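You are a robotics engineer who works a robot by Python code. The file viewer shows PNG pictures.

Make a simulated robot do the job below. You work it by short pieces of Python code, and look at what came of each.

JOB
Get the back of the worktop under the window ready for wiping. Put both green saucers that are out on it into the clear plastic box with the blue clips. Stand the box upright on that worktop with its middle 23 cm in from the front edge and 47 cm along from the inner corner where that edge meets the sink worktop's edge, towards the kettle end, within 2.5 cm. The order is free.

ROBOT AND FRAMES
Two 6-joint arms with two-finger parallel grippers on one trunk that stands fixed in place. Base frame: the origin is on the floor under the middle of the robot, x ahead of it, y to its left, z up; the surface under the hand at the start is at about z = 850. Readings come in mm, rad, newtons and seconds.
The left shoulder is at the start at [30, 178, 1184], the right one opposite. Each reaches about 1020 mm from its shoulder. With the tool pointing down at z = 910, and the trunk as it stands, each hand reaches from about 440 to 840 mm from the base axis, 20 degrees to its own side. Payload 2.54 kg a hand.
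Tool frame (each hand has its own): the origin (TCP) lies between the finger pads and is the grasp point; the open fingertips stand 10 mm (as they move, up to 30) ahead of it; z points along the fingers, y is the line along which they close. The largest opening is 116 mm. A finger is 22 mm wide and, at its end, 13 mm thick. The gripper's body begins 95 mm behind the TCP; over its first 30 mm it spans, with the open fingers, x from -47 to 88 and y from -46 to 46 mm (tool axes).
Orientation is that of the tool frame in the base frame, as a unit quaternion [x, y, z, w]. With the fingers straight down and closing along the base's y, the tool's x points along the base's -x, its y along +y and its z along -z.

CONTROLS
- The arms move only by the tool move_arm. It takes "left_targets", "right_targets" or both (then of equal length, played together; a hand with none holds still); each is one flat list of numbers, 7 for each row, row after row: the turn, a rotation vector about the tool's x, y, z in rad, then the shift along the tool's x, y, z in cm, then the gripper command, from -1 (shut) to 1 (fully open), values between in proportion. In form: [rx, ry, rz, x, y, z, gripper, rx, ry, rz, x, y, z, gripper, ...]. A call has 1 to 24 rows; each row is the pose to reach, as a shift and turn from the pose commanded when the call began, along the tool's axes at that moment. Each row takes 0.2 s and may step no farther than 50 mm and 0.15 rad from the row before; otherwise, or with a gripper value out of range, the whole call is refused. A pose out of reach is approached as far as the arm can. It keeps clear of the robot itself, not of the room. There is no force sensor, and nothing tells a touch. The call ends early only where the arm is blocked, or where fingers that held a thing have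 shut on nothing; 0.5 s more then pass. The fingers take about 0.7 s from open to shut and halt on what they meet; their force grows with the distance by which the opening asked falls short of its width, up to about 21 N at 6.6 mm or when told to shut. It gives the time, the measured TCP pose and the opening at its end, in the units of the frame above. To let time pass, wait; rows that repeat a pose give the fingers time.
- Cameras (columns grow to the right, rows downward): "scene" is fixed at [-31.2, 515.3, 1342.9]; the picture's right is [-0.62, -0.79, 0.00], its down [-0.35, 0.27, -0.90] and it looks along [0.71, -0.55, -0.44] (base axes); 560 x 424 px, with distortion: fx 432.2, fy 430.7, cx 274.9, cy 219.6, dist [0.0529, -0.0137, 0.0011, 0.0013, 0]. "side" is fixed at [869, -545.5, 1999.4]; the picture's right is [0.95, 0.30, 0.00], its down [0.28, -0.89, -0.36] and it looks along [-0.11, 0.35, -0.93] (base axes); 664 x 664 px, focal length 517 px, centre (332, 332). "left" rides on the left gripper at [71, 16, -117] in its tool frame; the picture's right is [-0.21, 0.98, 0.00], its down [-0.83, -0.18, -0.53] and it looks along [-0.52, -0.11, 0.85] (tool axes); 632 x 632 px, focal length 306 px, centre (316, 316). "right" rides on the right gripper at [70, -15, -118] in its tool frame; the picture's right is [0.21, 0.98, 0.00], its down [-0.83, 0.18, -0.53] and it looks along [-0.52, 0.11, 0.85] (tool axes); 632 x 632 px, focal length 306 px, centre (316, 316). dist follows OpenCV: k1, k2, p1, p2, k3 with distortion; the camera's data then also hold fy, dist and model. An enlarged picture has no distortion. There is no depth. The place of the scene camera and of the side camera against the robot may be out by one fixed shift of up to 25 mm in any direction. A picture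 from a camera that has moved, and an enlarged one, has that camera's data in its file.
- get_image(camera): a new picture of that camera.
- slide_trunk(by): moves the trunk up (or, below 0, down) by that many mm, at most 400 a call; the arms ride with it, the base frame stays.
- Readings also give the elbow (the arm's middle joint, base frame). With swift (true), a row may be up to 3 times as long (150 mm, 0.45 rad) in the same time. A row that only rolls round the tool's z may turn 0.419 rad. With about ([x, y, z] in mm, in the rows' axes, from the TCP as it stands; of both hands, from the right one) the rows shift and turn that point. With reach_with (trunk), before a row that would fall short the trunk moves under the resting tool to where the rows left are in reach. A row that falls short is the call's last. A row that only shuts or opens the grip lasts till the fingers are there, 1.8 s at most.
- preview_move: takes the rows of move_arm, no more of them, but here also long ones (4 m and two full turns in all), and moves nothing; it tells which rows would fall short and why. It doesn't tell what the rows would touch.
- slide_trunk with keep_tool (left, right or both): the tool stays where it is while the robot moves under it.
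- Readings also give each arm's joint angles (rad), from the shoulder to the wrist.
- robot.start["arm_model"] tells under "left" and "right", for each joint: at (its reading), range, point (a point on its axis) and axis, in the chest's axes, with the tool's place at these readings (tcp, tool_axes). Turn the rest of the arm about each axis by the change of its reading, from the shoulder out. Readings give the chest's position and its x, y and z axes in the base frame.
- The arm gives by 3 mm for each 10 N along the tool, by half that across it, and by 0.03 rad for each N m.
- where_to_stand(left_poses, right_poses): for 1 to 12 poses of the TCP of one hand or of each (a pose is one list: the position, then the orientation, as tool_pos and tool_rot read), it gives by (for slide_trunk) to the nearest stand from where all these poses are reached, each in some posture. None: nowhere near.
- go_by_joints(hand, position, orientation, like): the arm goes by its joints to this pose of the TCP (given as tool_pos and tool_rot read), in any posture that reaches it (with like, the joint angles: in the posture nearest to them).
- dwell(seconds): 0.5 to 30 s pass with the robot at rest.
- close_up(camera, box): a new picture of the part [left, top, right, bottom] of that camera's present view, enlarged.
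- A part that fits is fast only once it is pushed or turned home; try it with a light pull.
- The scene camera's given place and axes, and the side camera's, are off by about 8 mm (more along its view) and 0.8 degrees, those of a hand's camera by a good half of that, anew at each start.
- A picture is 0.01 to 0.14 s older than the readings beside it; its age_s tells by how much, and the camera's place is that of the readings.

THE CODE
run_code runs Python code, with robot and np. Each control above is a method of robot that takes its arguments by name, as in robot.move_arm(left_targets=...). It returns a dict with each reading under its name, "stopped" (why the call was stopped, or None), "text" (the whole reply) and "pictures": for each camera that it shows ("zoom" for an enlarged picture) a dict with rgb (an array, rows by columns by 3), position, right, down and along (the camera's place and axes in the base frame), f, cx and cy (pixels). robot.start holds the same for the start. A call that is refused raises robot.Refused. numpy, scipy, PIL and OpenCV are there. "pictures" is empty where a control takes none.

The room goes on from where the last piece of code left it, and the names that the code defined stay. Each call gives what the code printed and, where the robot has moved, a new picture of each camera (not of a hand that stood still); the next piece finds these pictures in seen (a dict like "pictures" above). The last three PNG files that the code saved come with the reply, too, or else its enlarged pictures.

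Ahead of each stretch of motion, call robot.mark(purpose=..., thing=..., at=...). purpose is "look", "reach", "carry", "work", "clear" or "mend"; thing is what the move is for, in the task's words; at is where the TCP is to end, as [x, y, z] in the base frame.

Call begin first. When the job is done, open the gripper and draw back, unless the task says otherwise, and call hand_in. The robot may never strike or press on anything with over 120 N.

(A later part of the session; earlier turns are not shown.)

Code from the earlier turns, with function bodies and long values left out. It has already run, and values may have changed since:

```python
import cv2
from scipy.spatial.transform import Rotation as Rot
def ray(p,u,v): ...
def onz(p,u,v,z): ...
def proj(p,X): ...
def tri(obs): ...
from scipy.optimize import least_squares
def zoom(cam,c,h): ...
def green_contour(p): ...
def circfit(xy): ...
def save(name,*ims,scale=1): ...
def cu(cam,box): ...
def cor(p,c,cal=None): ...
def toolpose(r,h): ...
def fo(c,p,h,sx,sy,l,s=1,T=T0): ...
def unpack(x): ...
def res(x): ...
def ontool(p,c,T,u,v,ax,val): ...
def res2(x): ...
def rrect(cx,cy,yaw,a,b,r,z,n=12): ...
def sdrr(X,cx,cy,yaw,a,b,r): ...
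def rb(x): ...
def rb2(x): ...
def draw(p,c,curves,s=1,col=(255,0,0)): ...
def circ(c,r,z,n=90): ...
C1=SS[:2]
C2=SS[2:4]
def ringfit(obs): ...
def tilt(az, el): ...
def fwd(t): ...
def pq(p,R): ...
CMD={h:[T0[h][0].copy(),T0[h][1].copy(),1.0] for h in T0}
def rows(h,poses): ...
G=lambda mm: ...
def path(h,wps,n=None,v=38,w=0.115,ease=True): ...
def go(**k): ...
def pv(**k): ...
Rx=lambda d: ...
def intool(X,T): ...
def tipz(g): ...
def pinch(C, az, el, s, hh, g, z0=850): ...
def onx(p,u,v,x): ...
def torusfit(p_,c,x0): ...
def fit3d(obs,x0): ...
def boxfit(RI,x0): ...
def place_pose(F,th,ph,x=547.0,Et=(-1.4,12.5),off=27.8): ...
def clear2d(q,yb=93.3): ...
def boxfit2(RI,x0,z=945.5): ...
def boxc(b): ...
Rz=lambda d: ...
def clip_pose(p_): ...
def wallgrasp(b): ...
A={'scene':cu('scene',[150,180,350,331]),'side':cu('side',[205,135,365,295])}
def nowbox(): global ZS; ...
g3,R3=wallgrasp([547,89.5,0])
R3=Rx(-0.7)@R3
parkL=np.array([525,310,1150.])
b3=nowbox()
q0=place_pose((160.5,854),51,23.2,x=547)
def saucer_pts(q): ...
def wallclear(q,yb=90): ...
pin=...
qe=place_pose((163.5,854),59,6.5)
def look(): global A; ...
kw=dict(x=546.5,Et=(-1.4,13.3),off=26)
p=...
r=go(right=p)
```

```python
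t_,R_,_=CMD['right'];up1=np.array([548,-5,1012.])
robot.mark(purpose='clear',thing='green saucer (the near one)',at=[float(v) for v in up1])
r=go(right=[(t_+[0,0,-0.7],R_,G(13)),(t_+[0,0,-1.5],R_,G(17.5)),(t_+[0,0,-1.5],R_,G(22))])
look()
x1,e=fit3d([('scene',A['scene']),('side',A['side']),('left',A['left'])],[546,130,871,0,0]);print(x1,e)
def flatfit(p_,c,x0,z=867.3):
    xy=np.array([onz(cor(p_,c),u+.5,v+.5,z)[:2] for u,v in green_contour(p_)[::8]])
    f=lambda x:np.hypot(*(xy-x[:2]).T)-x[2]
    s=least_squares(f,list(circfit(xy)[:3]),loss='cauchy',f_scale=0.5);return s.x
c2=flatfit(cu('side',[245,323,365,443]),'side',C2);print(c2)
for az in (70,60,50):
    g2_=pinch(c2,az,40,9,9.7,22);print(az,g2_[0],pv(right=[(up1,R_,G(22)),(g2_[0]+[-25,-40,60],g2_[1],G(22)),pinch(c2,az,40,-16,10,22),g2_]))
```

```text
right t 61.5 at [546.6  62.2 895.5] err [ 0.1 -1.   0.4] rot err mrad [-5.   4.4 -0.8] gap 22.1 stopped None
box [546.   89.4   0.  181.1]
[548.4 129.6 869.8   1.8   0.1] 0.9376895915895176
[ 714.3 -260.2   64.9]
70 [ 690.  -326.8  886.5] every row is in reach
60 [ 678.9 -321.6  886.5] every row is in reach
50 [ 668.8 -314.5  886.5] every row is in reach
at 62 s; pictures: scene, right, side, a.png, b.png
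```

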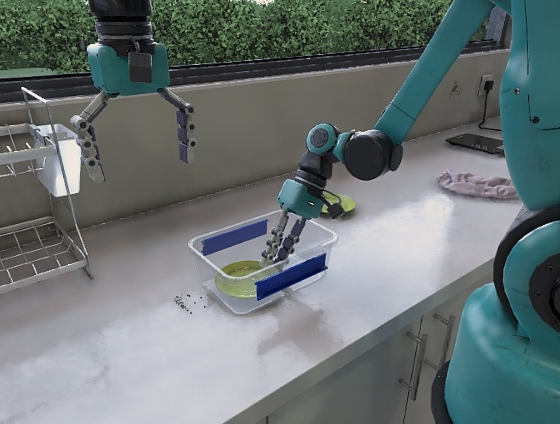

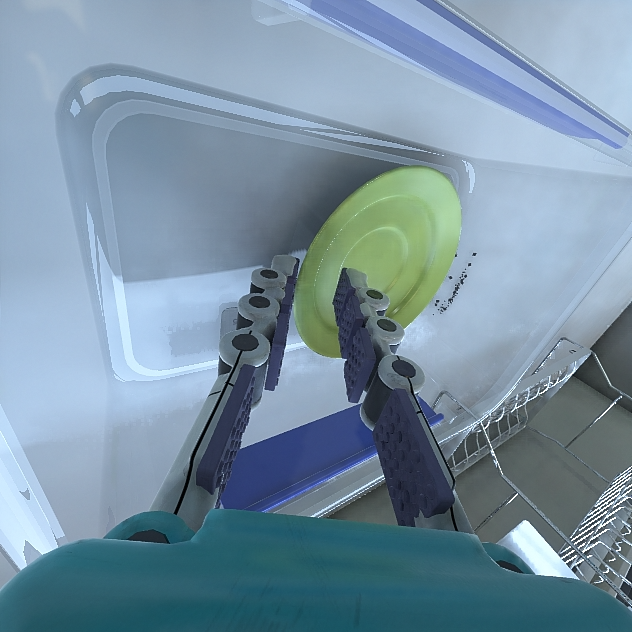

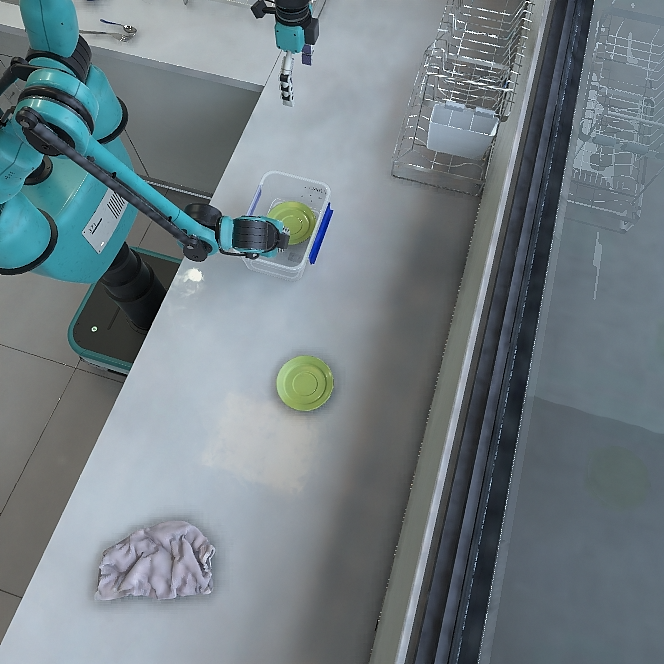

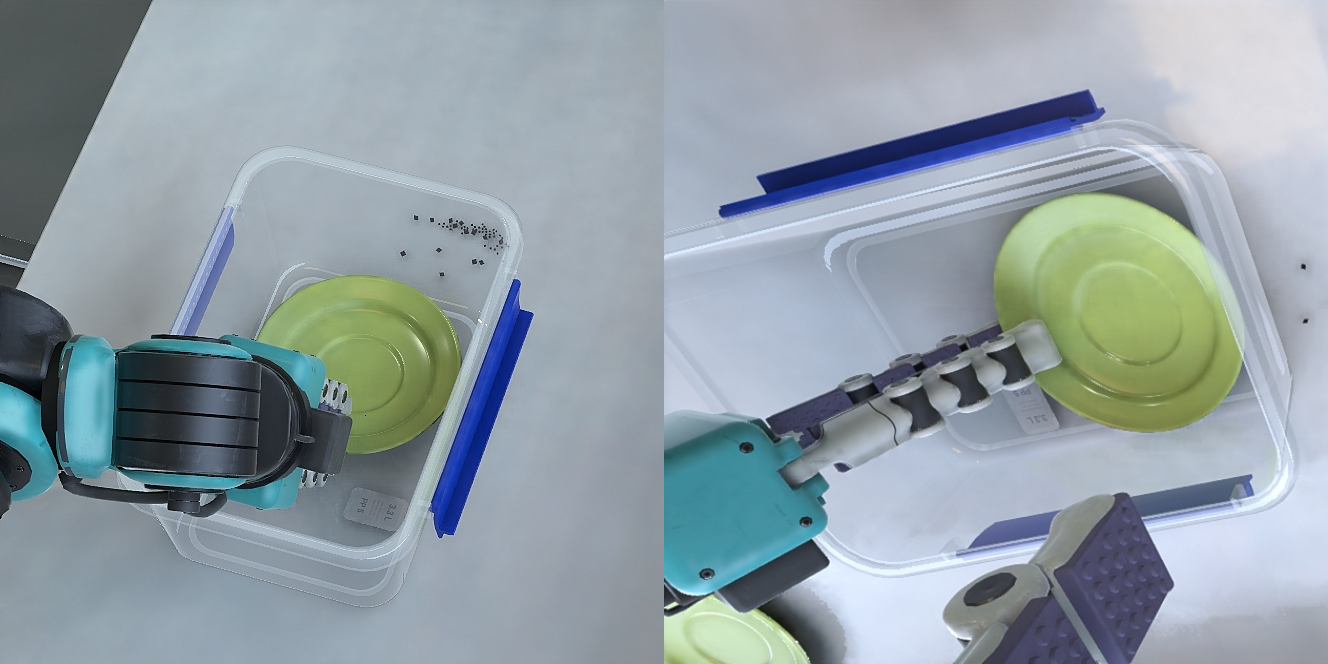

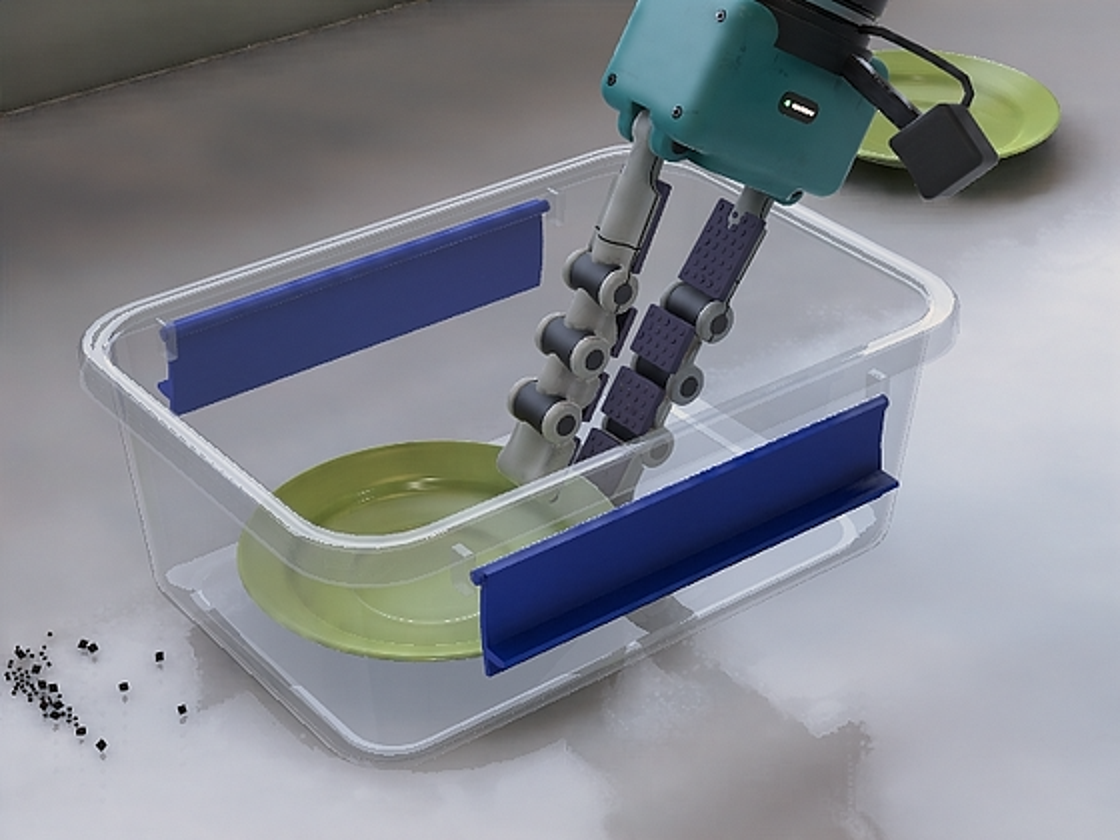

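```python
t_,R_,_=CMD['right']
up1=np.array([548,8,1000.])
r=go(right=path('right',[(t_-R_[:,2]*22+[0,-1.5,0],R_,G(22)),(up1,tilt(90,56),G(22))],n=6))
AZ=60
g2_=pinch(c2,AZ,40,12,9.6,22);pre2=pinch(c2,AZ,40,-12,16,22)
robot.mark(purpose='reach',thing='green saucer (the far one)',at=[float(v) for v in g2_[0]])
p=path('right',[([556,-50,1018],tilt(87,53),G(22)),([615,-290,965],tilt(66,43),G(22)),(pre2[0]+[-16,-8,22],pre2[1],G(22)),pre2],v=36)
print(np.array([q[0] for q in p]));t=pv(right=p);print(t)
assert t.startswith('every')
r=go(right=p)
A={'side':cu('side',[230,313,380,463]),'scene':cu('scene',[290,160,396,240]),'right':cu('right',[215,100,495,380])}
print(flatfit(A['side'],'side',C2),torusfit(A['right'],'right',[714,-260,867.5]))
save('a.png',A['side'],cv2.resize(A['right']['rgb'],(664,664)));save('b.png',A['scene'],scale=2)
```

```text
right t 63.3 at [ 546.4    7.4 1000.6] err [-1.6 -0.6  0.6] rot err mrad [-0.5  1.9  0.6] gap 22.1 stopped None
[[ 549.3   -3.2 1004.8]
 [ 552.3  -25.7 1013.6]
 [ 557.6  -59.6 1017.9]
 [ 563.8  -94.5 1015.7]
 [ 570.6 -130.3 1011. ]
 [ 578.2 -166.1 1004.2]
 [ 586.6 -201.3  995.7]
 [ 595.9 -235.   985.6]
 [ 606.  -266.5  974.6]
 [ 617.2 -295.3  962.6]
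 [ 631.6 -326.8  943.8]
 [ 648.7 -347.   919.8]
 [ 661.4 -344.9  902.4]
 [ 668.4 -339.7  892.8]]
every row is in reach
right t 67.2 at [ 667.8 -341.3  894.2] err [-0.6 -1.6  1.4] rot err mrad [-0.8  0.4  1.5] gap 22.1 stopped None
[ 714.2 -260.2   65. ] (array([ 715.6, -258.4,  864.9]), np.float64(0.391233919566369))
at 67 s; pictures: scene, right, side, a.png, b.png
```

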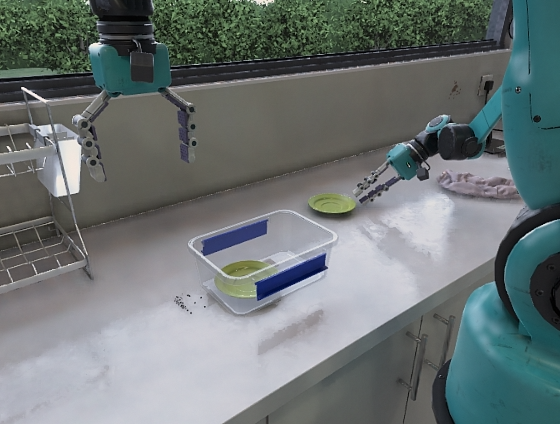

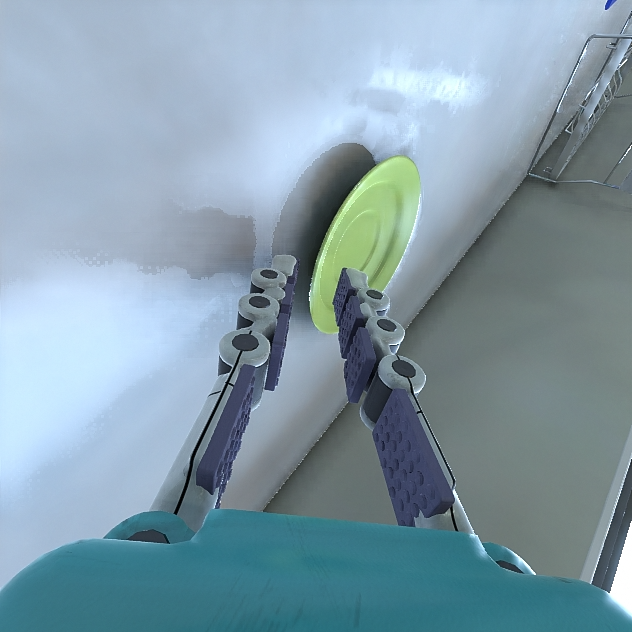

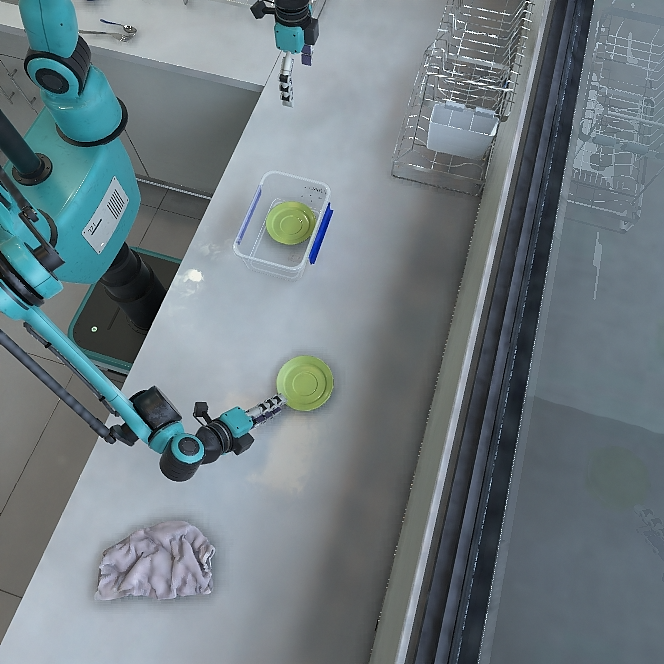

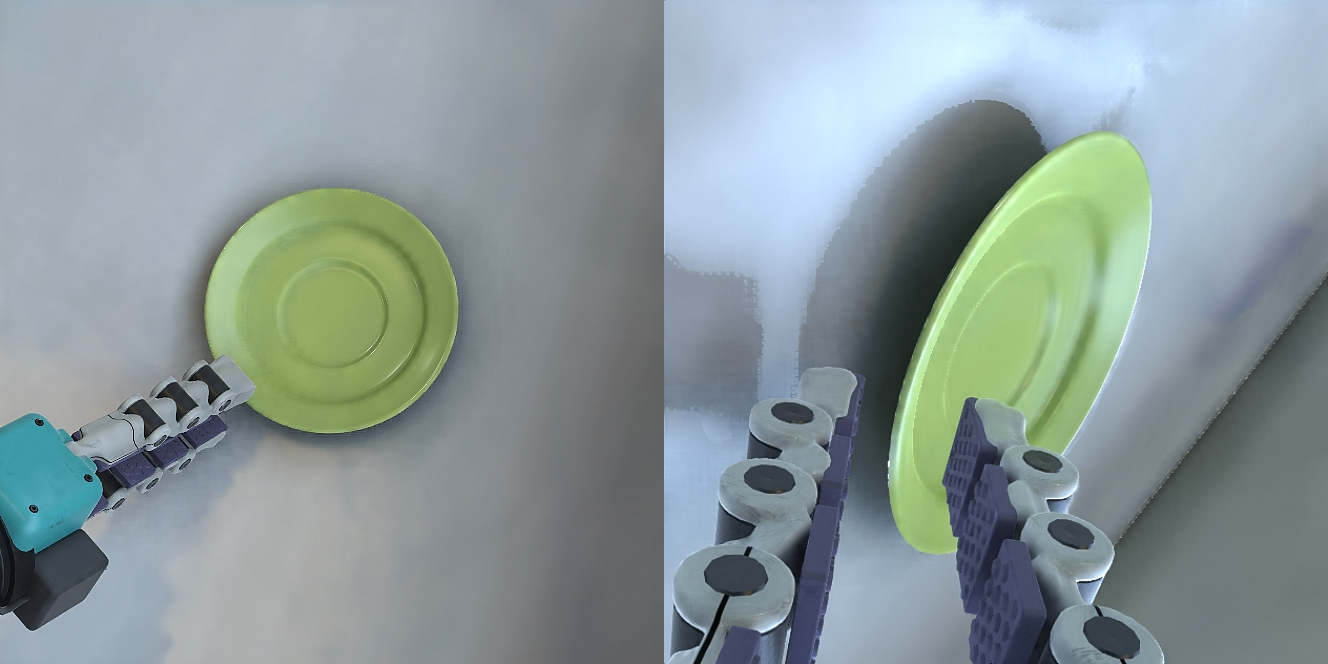

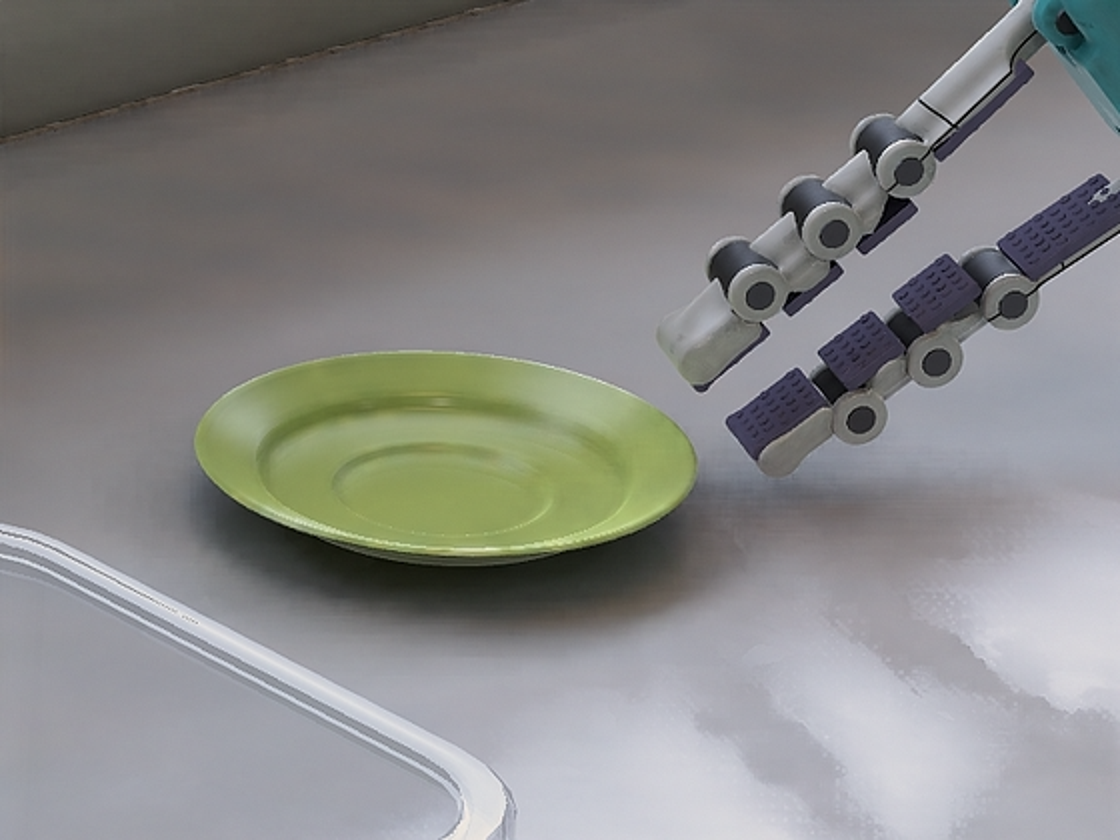

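```python
Tn=toolpose(r,'right')
for uv in [(761,295),(834,233),(908,171),(862,419),(937,362),(1013,304)]:
    print(ontool(A['scene'],'scene',Tn,uv[0]/2,uv[1]/2,0,11.5))
k=632/664
pts=(np.array([(1103,131),(1135,141),(1151,200),(1143,280),(1115,373),(1075,440),(935,554),(900,535),(888,470),(905,378),(948,280),(1000,197),(1050,150)])-[664,0])*k
q=cor(A['right'],'right');D=np.array([ray(q,u+.5,v+.5)[1] for u,v in pts]);o=q['position']
def f(x):
    Cc=circ(x[:2],63.4,x[2],3600)-o
    return np.sqrt(np.maximum((Cc**2).sum(1)[None]-(D@Cc.T)**2,0).min(1))*np.sign([np.hypot(*((o+d*(x[2]-o[2])/d[2])[:2]-x[:2]))-63.4 for d in D])-1.4
s=least_squares(f,[714,-260,867],diff_step=2e-4);print(s.x,s.fun)
print(g2_[0],CMD['right'][0])
```

```text
[11.5 24.   2.4]
[ 11.5  24.8 -21.4]
[ 11.5  25.5 -45.2]
[ 11.5 -23.4   2.4]
[ 11.5 -23.9 -21.4]
[ 11.5 -24.3 -45.5]
[ 713.1 -260.7  867.7] [-0.2  0.4 -0.8 -0.5  1.1 -0.  -0.4  0.4 -0.  -0.1 -0.5  0.2  0.2]
[ 680.4 -319.   886.4] [ 668.4 -339.7  892.8]
at 67 s; pictures: none, as the robot has not moved
```

```python
hv=np.array([np.cos(np.radians(AZ)),np.sin(np.radians(AZ)),0]);Rg=tilt(AZ,40)
gp2=np.array([714.3,-260.0,885.7])-hv*66.7
r=go(right=path('right',[(gp2-hv*14+[0,0,0.7],Rg,G(22)),(gp2,Rg,G(22))],n=4))
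A={'side':cu('side',[230,313,380,463]),'scene':cu('scene',[290,160,396,240]),'right':cu('right',[235,150,455,370])}
print(flatfit(A['side'],'side',C2))
save('a.png',A['right'],scale=1.5);save('b.png',A['scene'],scale=2)
```

```text
right t 68.4 at [ 679.2 -318.9  885.7] err [-1.7 -1.1  0. ] rot err mrad [-0.8  0.4  1.5] gap 22.1 stopped None
[ 714.4 -260.    64.9]
at 68 s; pictures: scene, right, side, a.png, b.png
```

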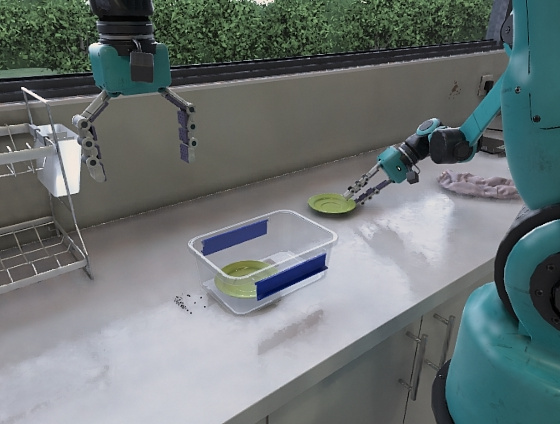

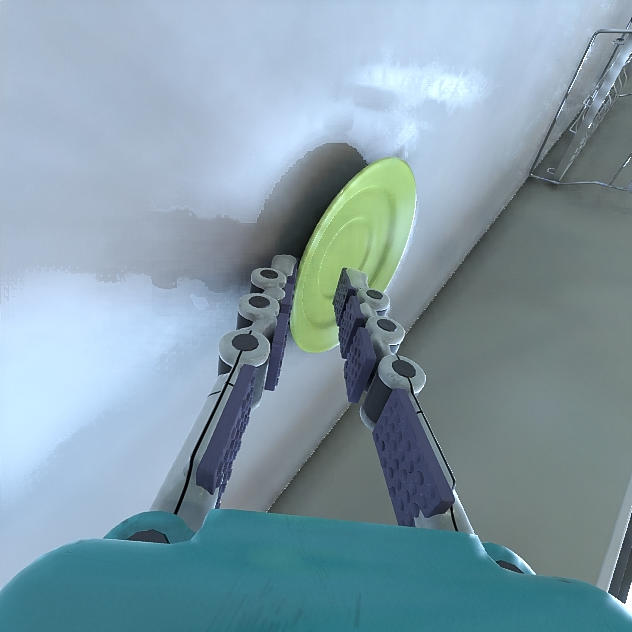

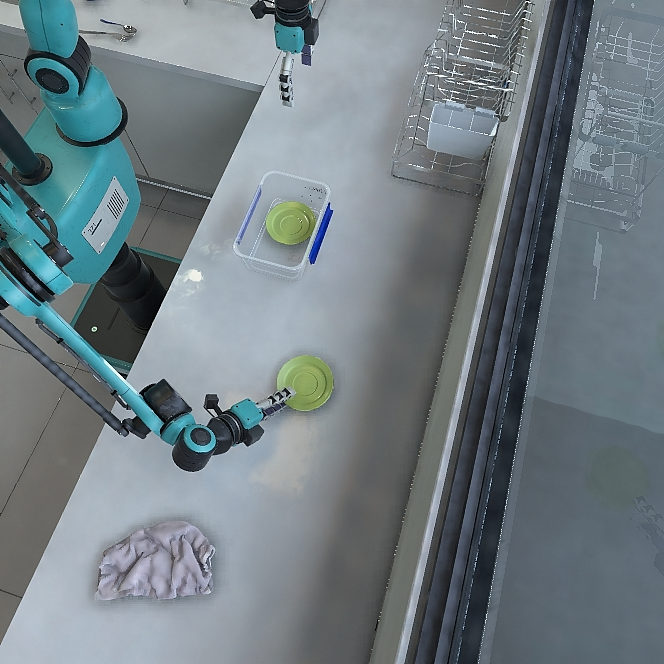

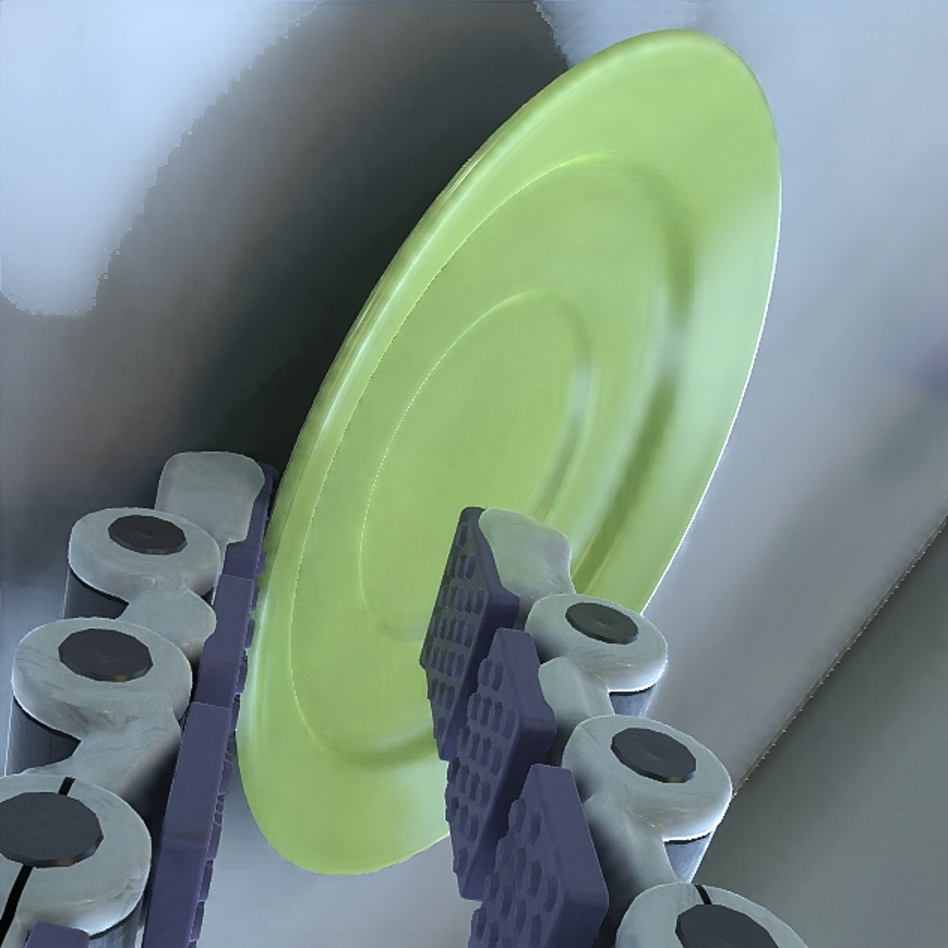

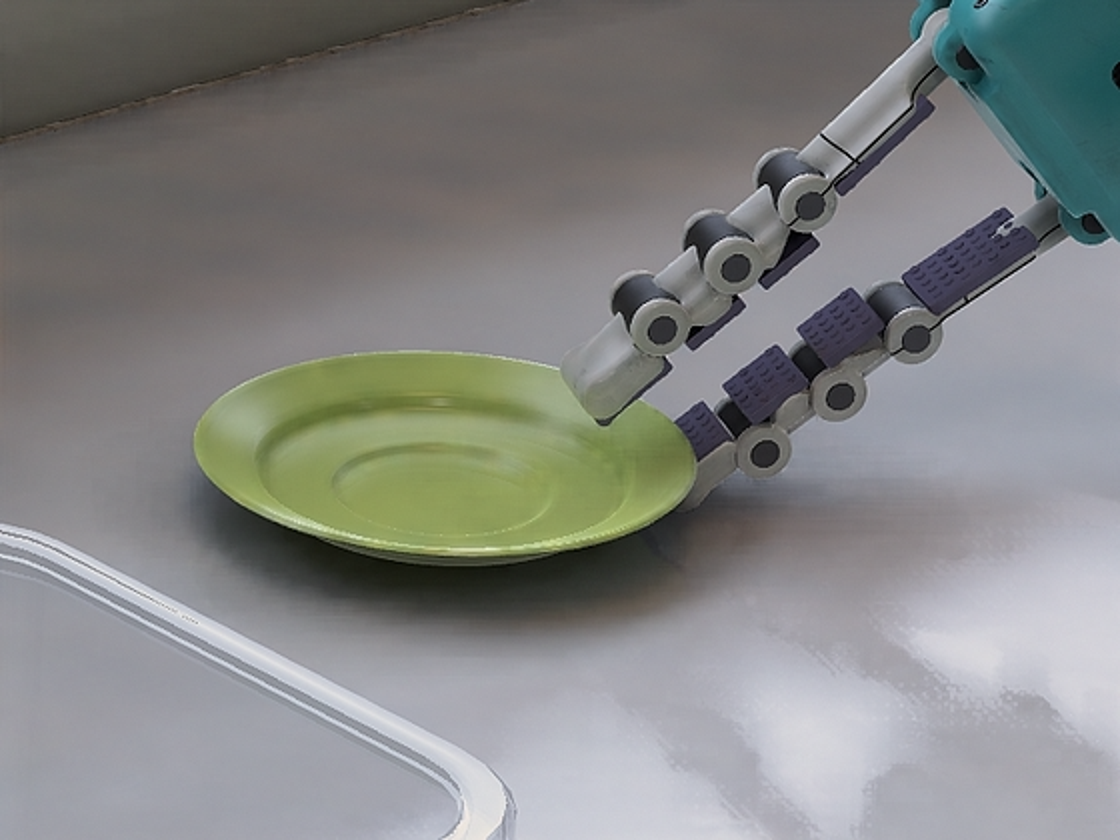

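```python
r=go(right=[(gp2,Rg,G(16.5)),(gp2,Rg,G(12.5)),(gp2,Rg,-1)])
assert 2.5<r['right_finger_gap']<7
robot.mark(purpose='carry',thing='green saucer (the far one)',at=[547.,62.,908.])
r=go(right=path('right',[(gp2+hv*2+[0,0,25],Rg,-1),(gp2+[-4,6,58],Rg,-1)],n=5))
A={'side':cu('side',[230,303,380,453]),'scene':cu('scene',[290,145,396,225]),'right':cu('right',[200,130,460,390])}
n0=Rz(-30)@Rx(-12)@[0,0,1.];print(n0)
x,e=fit3d([('scene',A['scene']),('side',A['side'])],[710,-254,921,-10.4,6]);print(x,e)
t_,R_,_=CMD['right'];nn=R_.T@Rot.from_euler('xy',x[3:5],degrees=True).apply([0,0,1])
print('centre in tool',R_.T@(x[:3]-t_),'off',np.degrees(np.arctan2(-nn[2],nn[1])),'roll',np.degrees(nn[0]))
print('box',nowbox());print('saucer1',flatfit(ZS,'side',C1,869.7),flatfit(cu('left',[0,110,270,380]),'left',C1,869.7))
save('a.png',A['right']);save('b.png',A['scene'],scale=2)
```

```text
right t 69.8 at [ 679.4 -317.2  887.6] err [-1.5  0.6  1.9] rot err mrad [6.6 0.3 2.1] gap 4.1 stopped None
right t 71.3 at [ 674.5 -311.9  943.8] err [-2.4 -0.1  0.1] rot err mrad [-1.4  5.2  1.2] gap 3.2 stopped None
[0.1 0.2 1. ]
[ 711.9 -249.9  920.3  -10.9    5.1] 0.35646669298765943
centre in tool [ 0.7 27.7 69.4] off 27.996750752883777 roll 1.0771121020161898
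box [546.   89.4   0.  181.1]
saucer1 [548.2 131.   64.8] [548.9 129.   64.8]
at 71 s; pictures: scene, right, side, a.png, b.png
```

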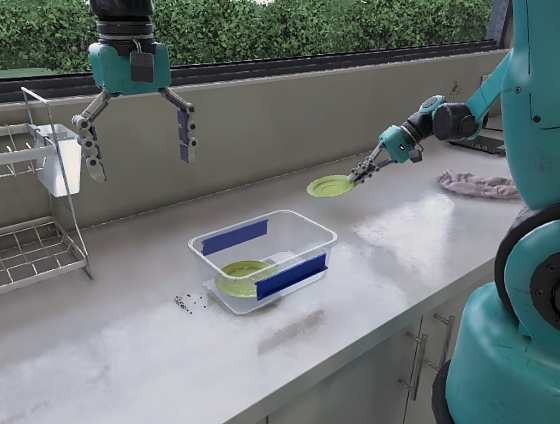

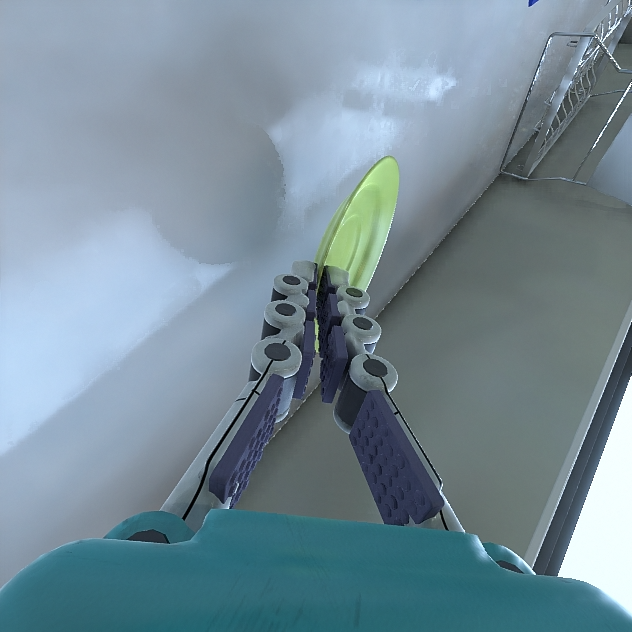

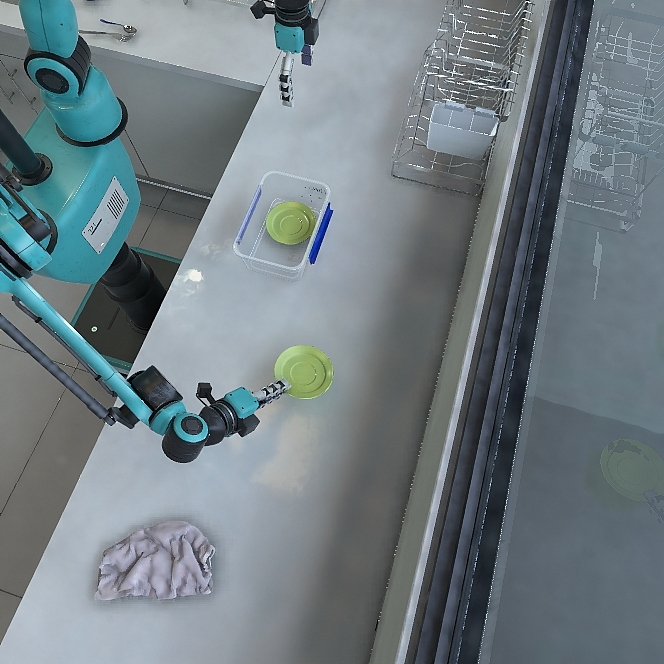

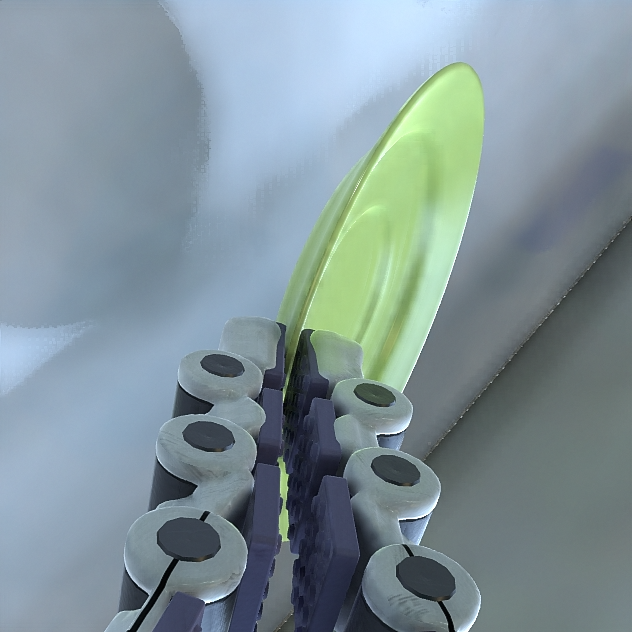

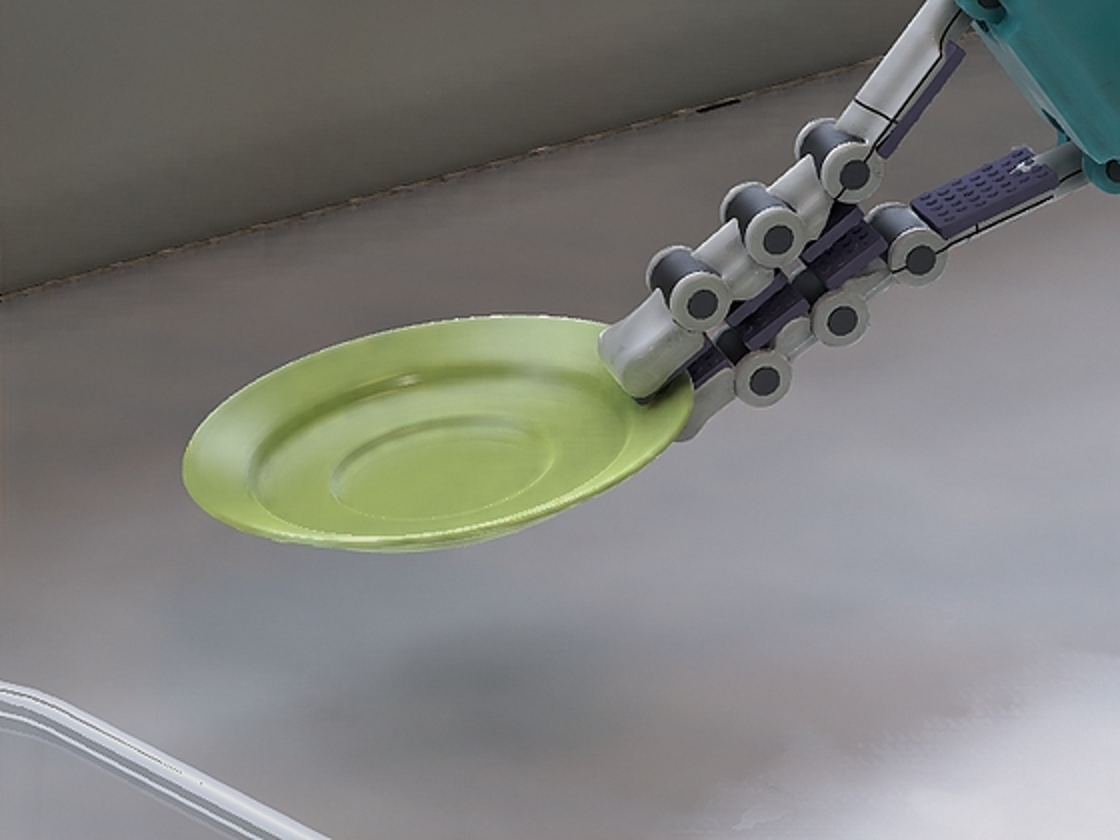

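```python
def edge_pose(Ey,Ez,th,gap=3.1,x=547.3,Et=(-1.4,13.3),g=-1):
    R=tilt(90,th)
    return np.array([x,Ey,Ez])-R[:,1]*(Et[0]-(gap-3.1)/2)-R[:,2]*(Et[1]+tipz(gap)-tipz(3.1)),R,g
q0=edge_pose(71.8,915,43)
pin=path('right',[([610,-215,1008],tilt(76,40),-1),([560,-110,1026],tilt(87,41),-1),([547.5,0,1018],tilt(90,42),-1),([547.3,52,965],tilt(90,43),-1),q0],v=32)
for q in pin: print(q[0],wallclear(q))
t=pv(right=pin);print(t)
assert t.startswith('every') and min(min(wallclear(q)) for q in pin)>6
r=go(right=pin)
look()
```

```text
[ 671.3 -305.   950.6] [150.5, 393.0]
[ 660.1 -290.9  963.7] [131.4, 377.3]
[ 643.8 -268.6  981.3] [104.0, 353.2]
[ 628.1 -245.   995.8] [78.6, 328.1]
[ 613.  -220.2 1006.4] [55.8, 302.2]
[ 597.6 -194.  1013.7] [38.4, 275.2]
[ 581.6 -166.  1020.1] [33.4, 247.0]
[ 567.9 -136.7 1024.5] [30.6, 218.2]
[ 559.4 -106.8 1026. ] [35.9, 189.0]
[ 554.1  -74.5 1025.1] [42.2, 157.3]
[ 550.   -41.1 1023. ] [46.7, 124.5]
[ 547.7  -10.2 1019.6] [51.9, 94.1]
[ 547.4   16.5 1010.4] [54.8, 65.9]
[547.3  40.5 985. ] [51.0, 37.7]
[547.3  55.4 956.7] [33.7, 20.1]
[547.3  61.3 936.1] [16.7, 12.2]
[547.3  63.  925.1] [7.1, 9.4]
every row is in reach
right t 75.7 at [545.4  63.5 927.9] err [-1.9  0.5  2.8] rot err mrad [ 3.1  0.8 -1.8] gap 3.2 stopped None
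box [546.   89.3   0.1 181.1]
at 76 s; pictures: scene, right, side, a.png, b.png
```

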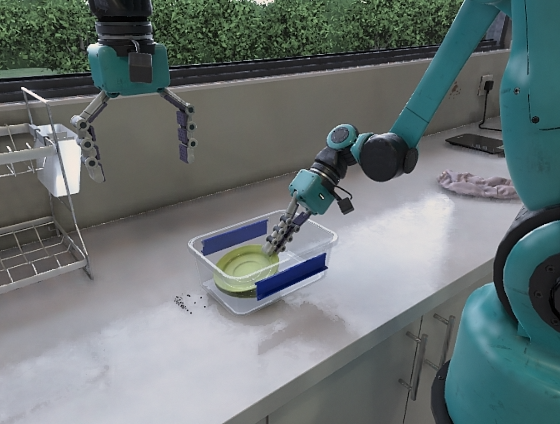

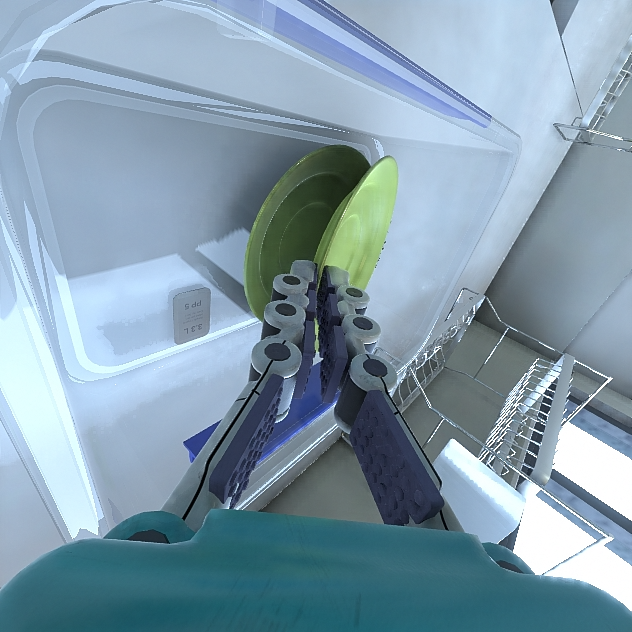

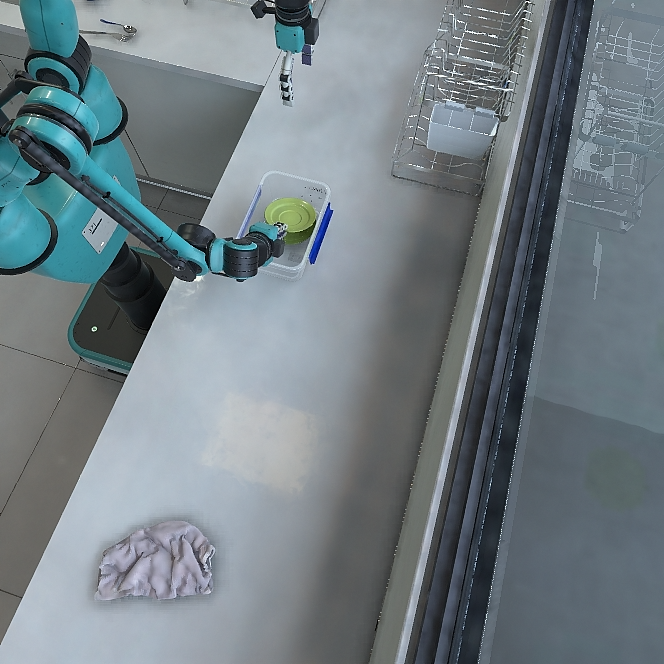

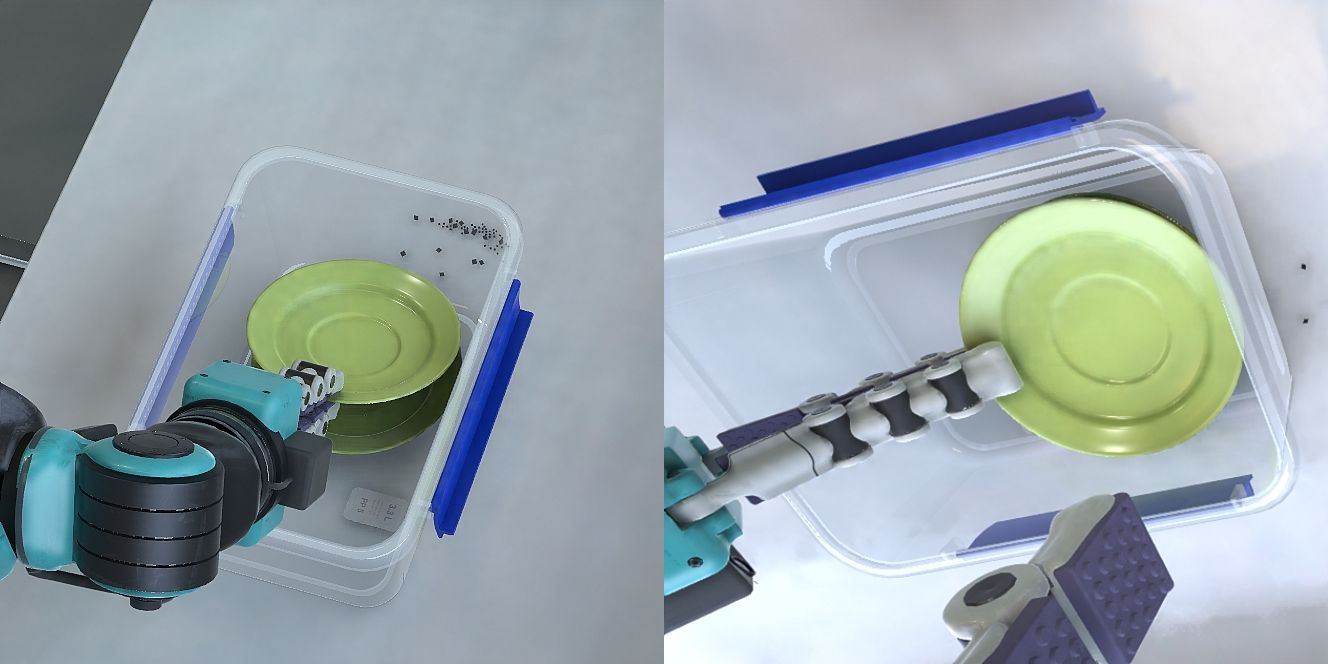

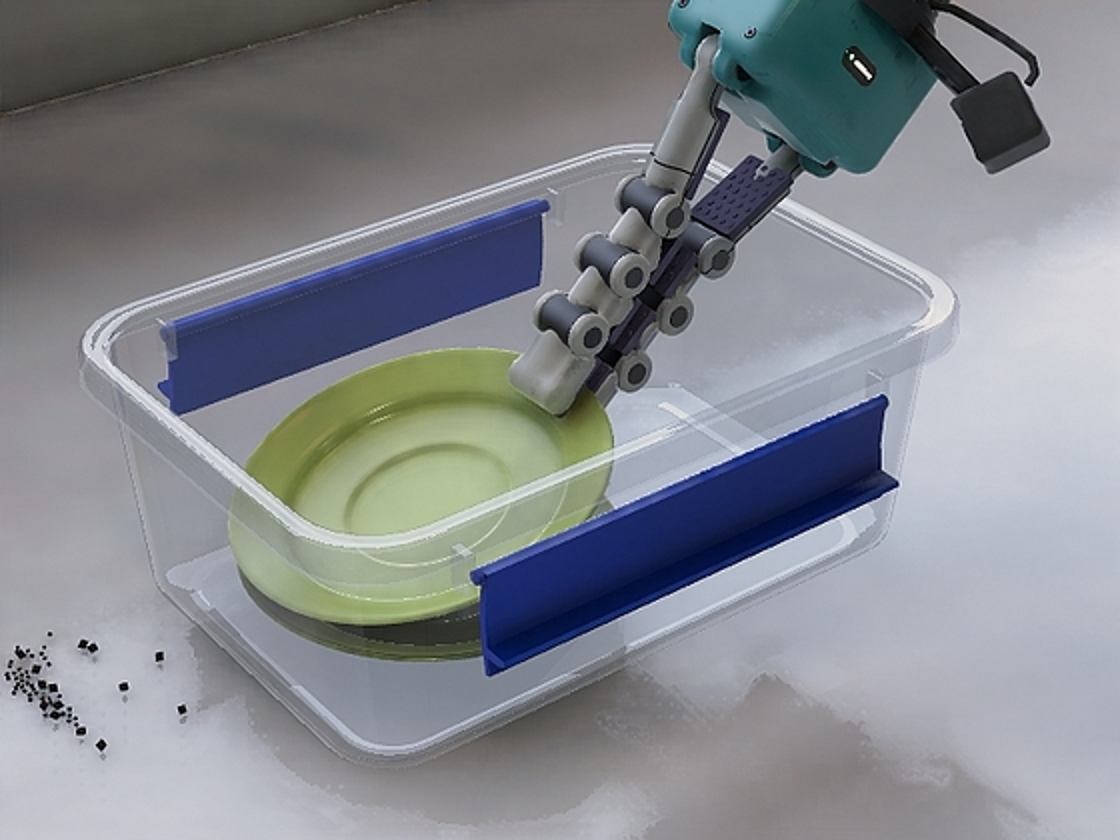

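```python
p=[edge_pose(y,z,th,gap,x=547.8) for y,z,th,gap in [(71.5,911,44.7,3.1),(71,906.5,46.8,4),(70.3,902,49,5),(69.6,898,51,5.9),(69.2,895.5,52.3,6.4)]]
for q in p: print(q[0],wallclear(q))
assert min(wallclear(q)[0] for q in p)>5
r=go(right=p)
look();save('c.png',A['right'],scale=1.5)
```

```text
[547.8  63.  921.4] [6.4, 9.9]
[547.8  63.1 917.6] [6.6, 10.8]
[547.8  63.2 913.8] [6.9, 12.0]
[547.8  63.1 910.4] [7.4, 15.6]
[547.8  63.2 908.3] [7.9, 19.5]
right t 77.2 at [545.6  61.6 911.5] err [-2.2 -1.6  3.2] rot err mrad [8.3 1.9 0.6] gap 5.4 stopped None
box [546.   89.4   0.  181.1]
at 77 s; pictures: scene, right, side, a.png, b.png, c.png
```

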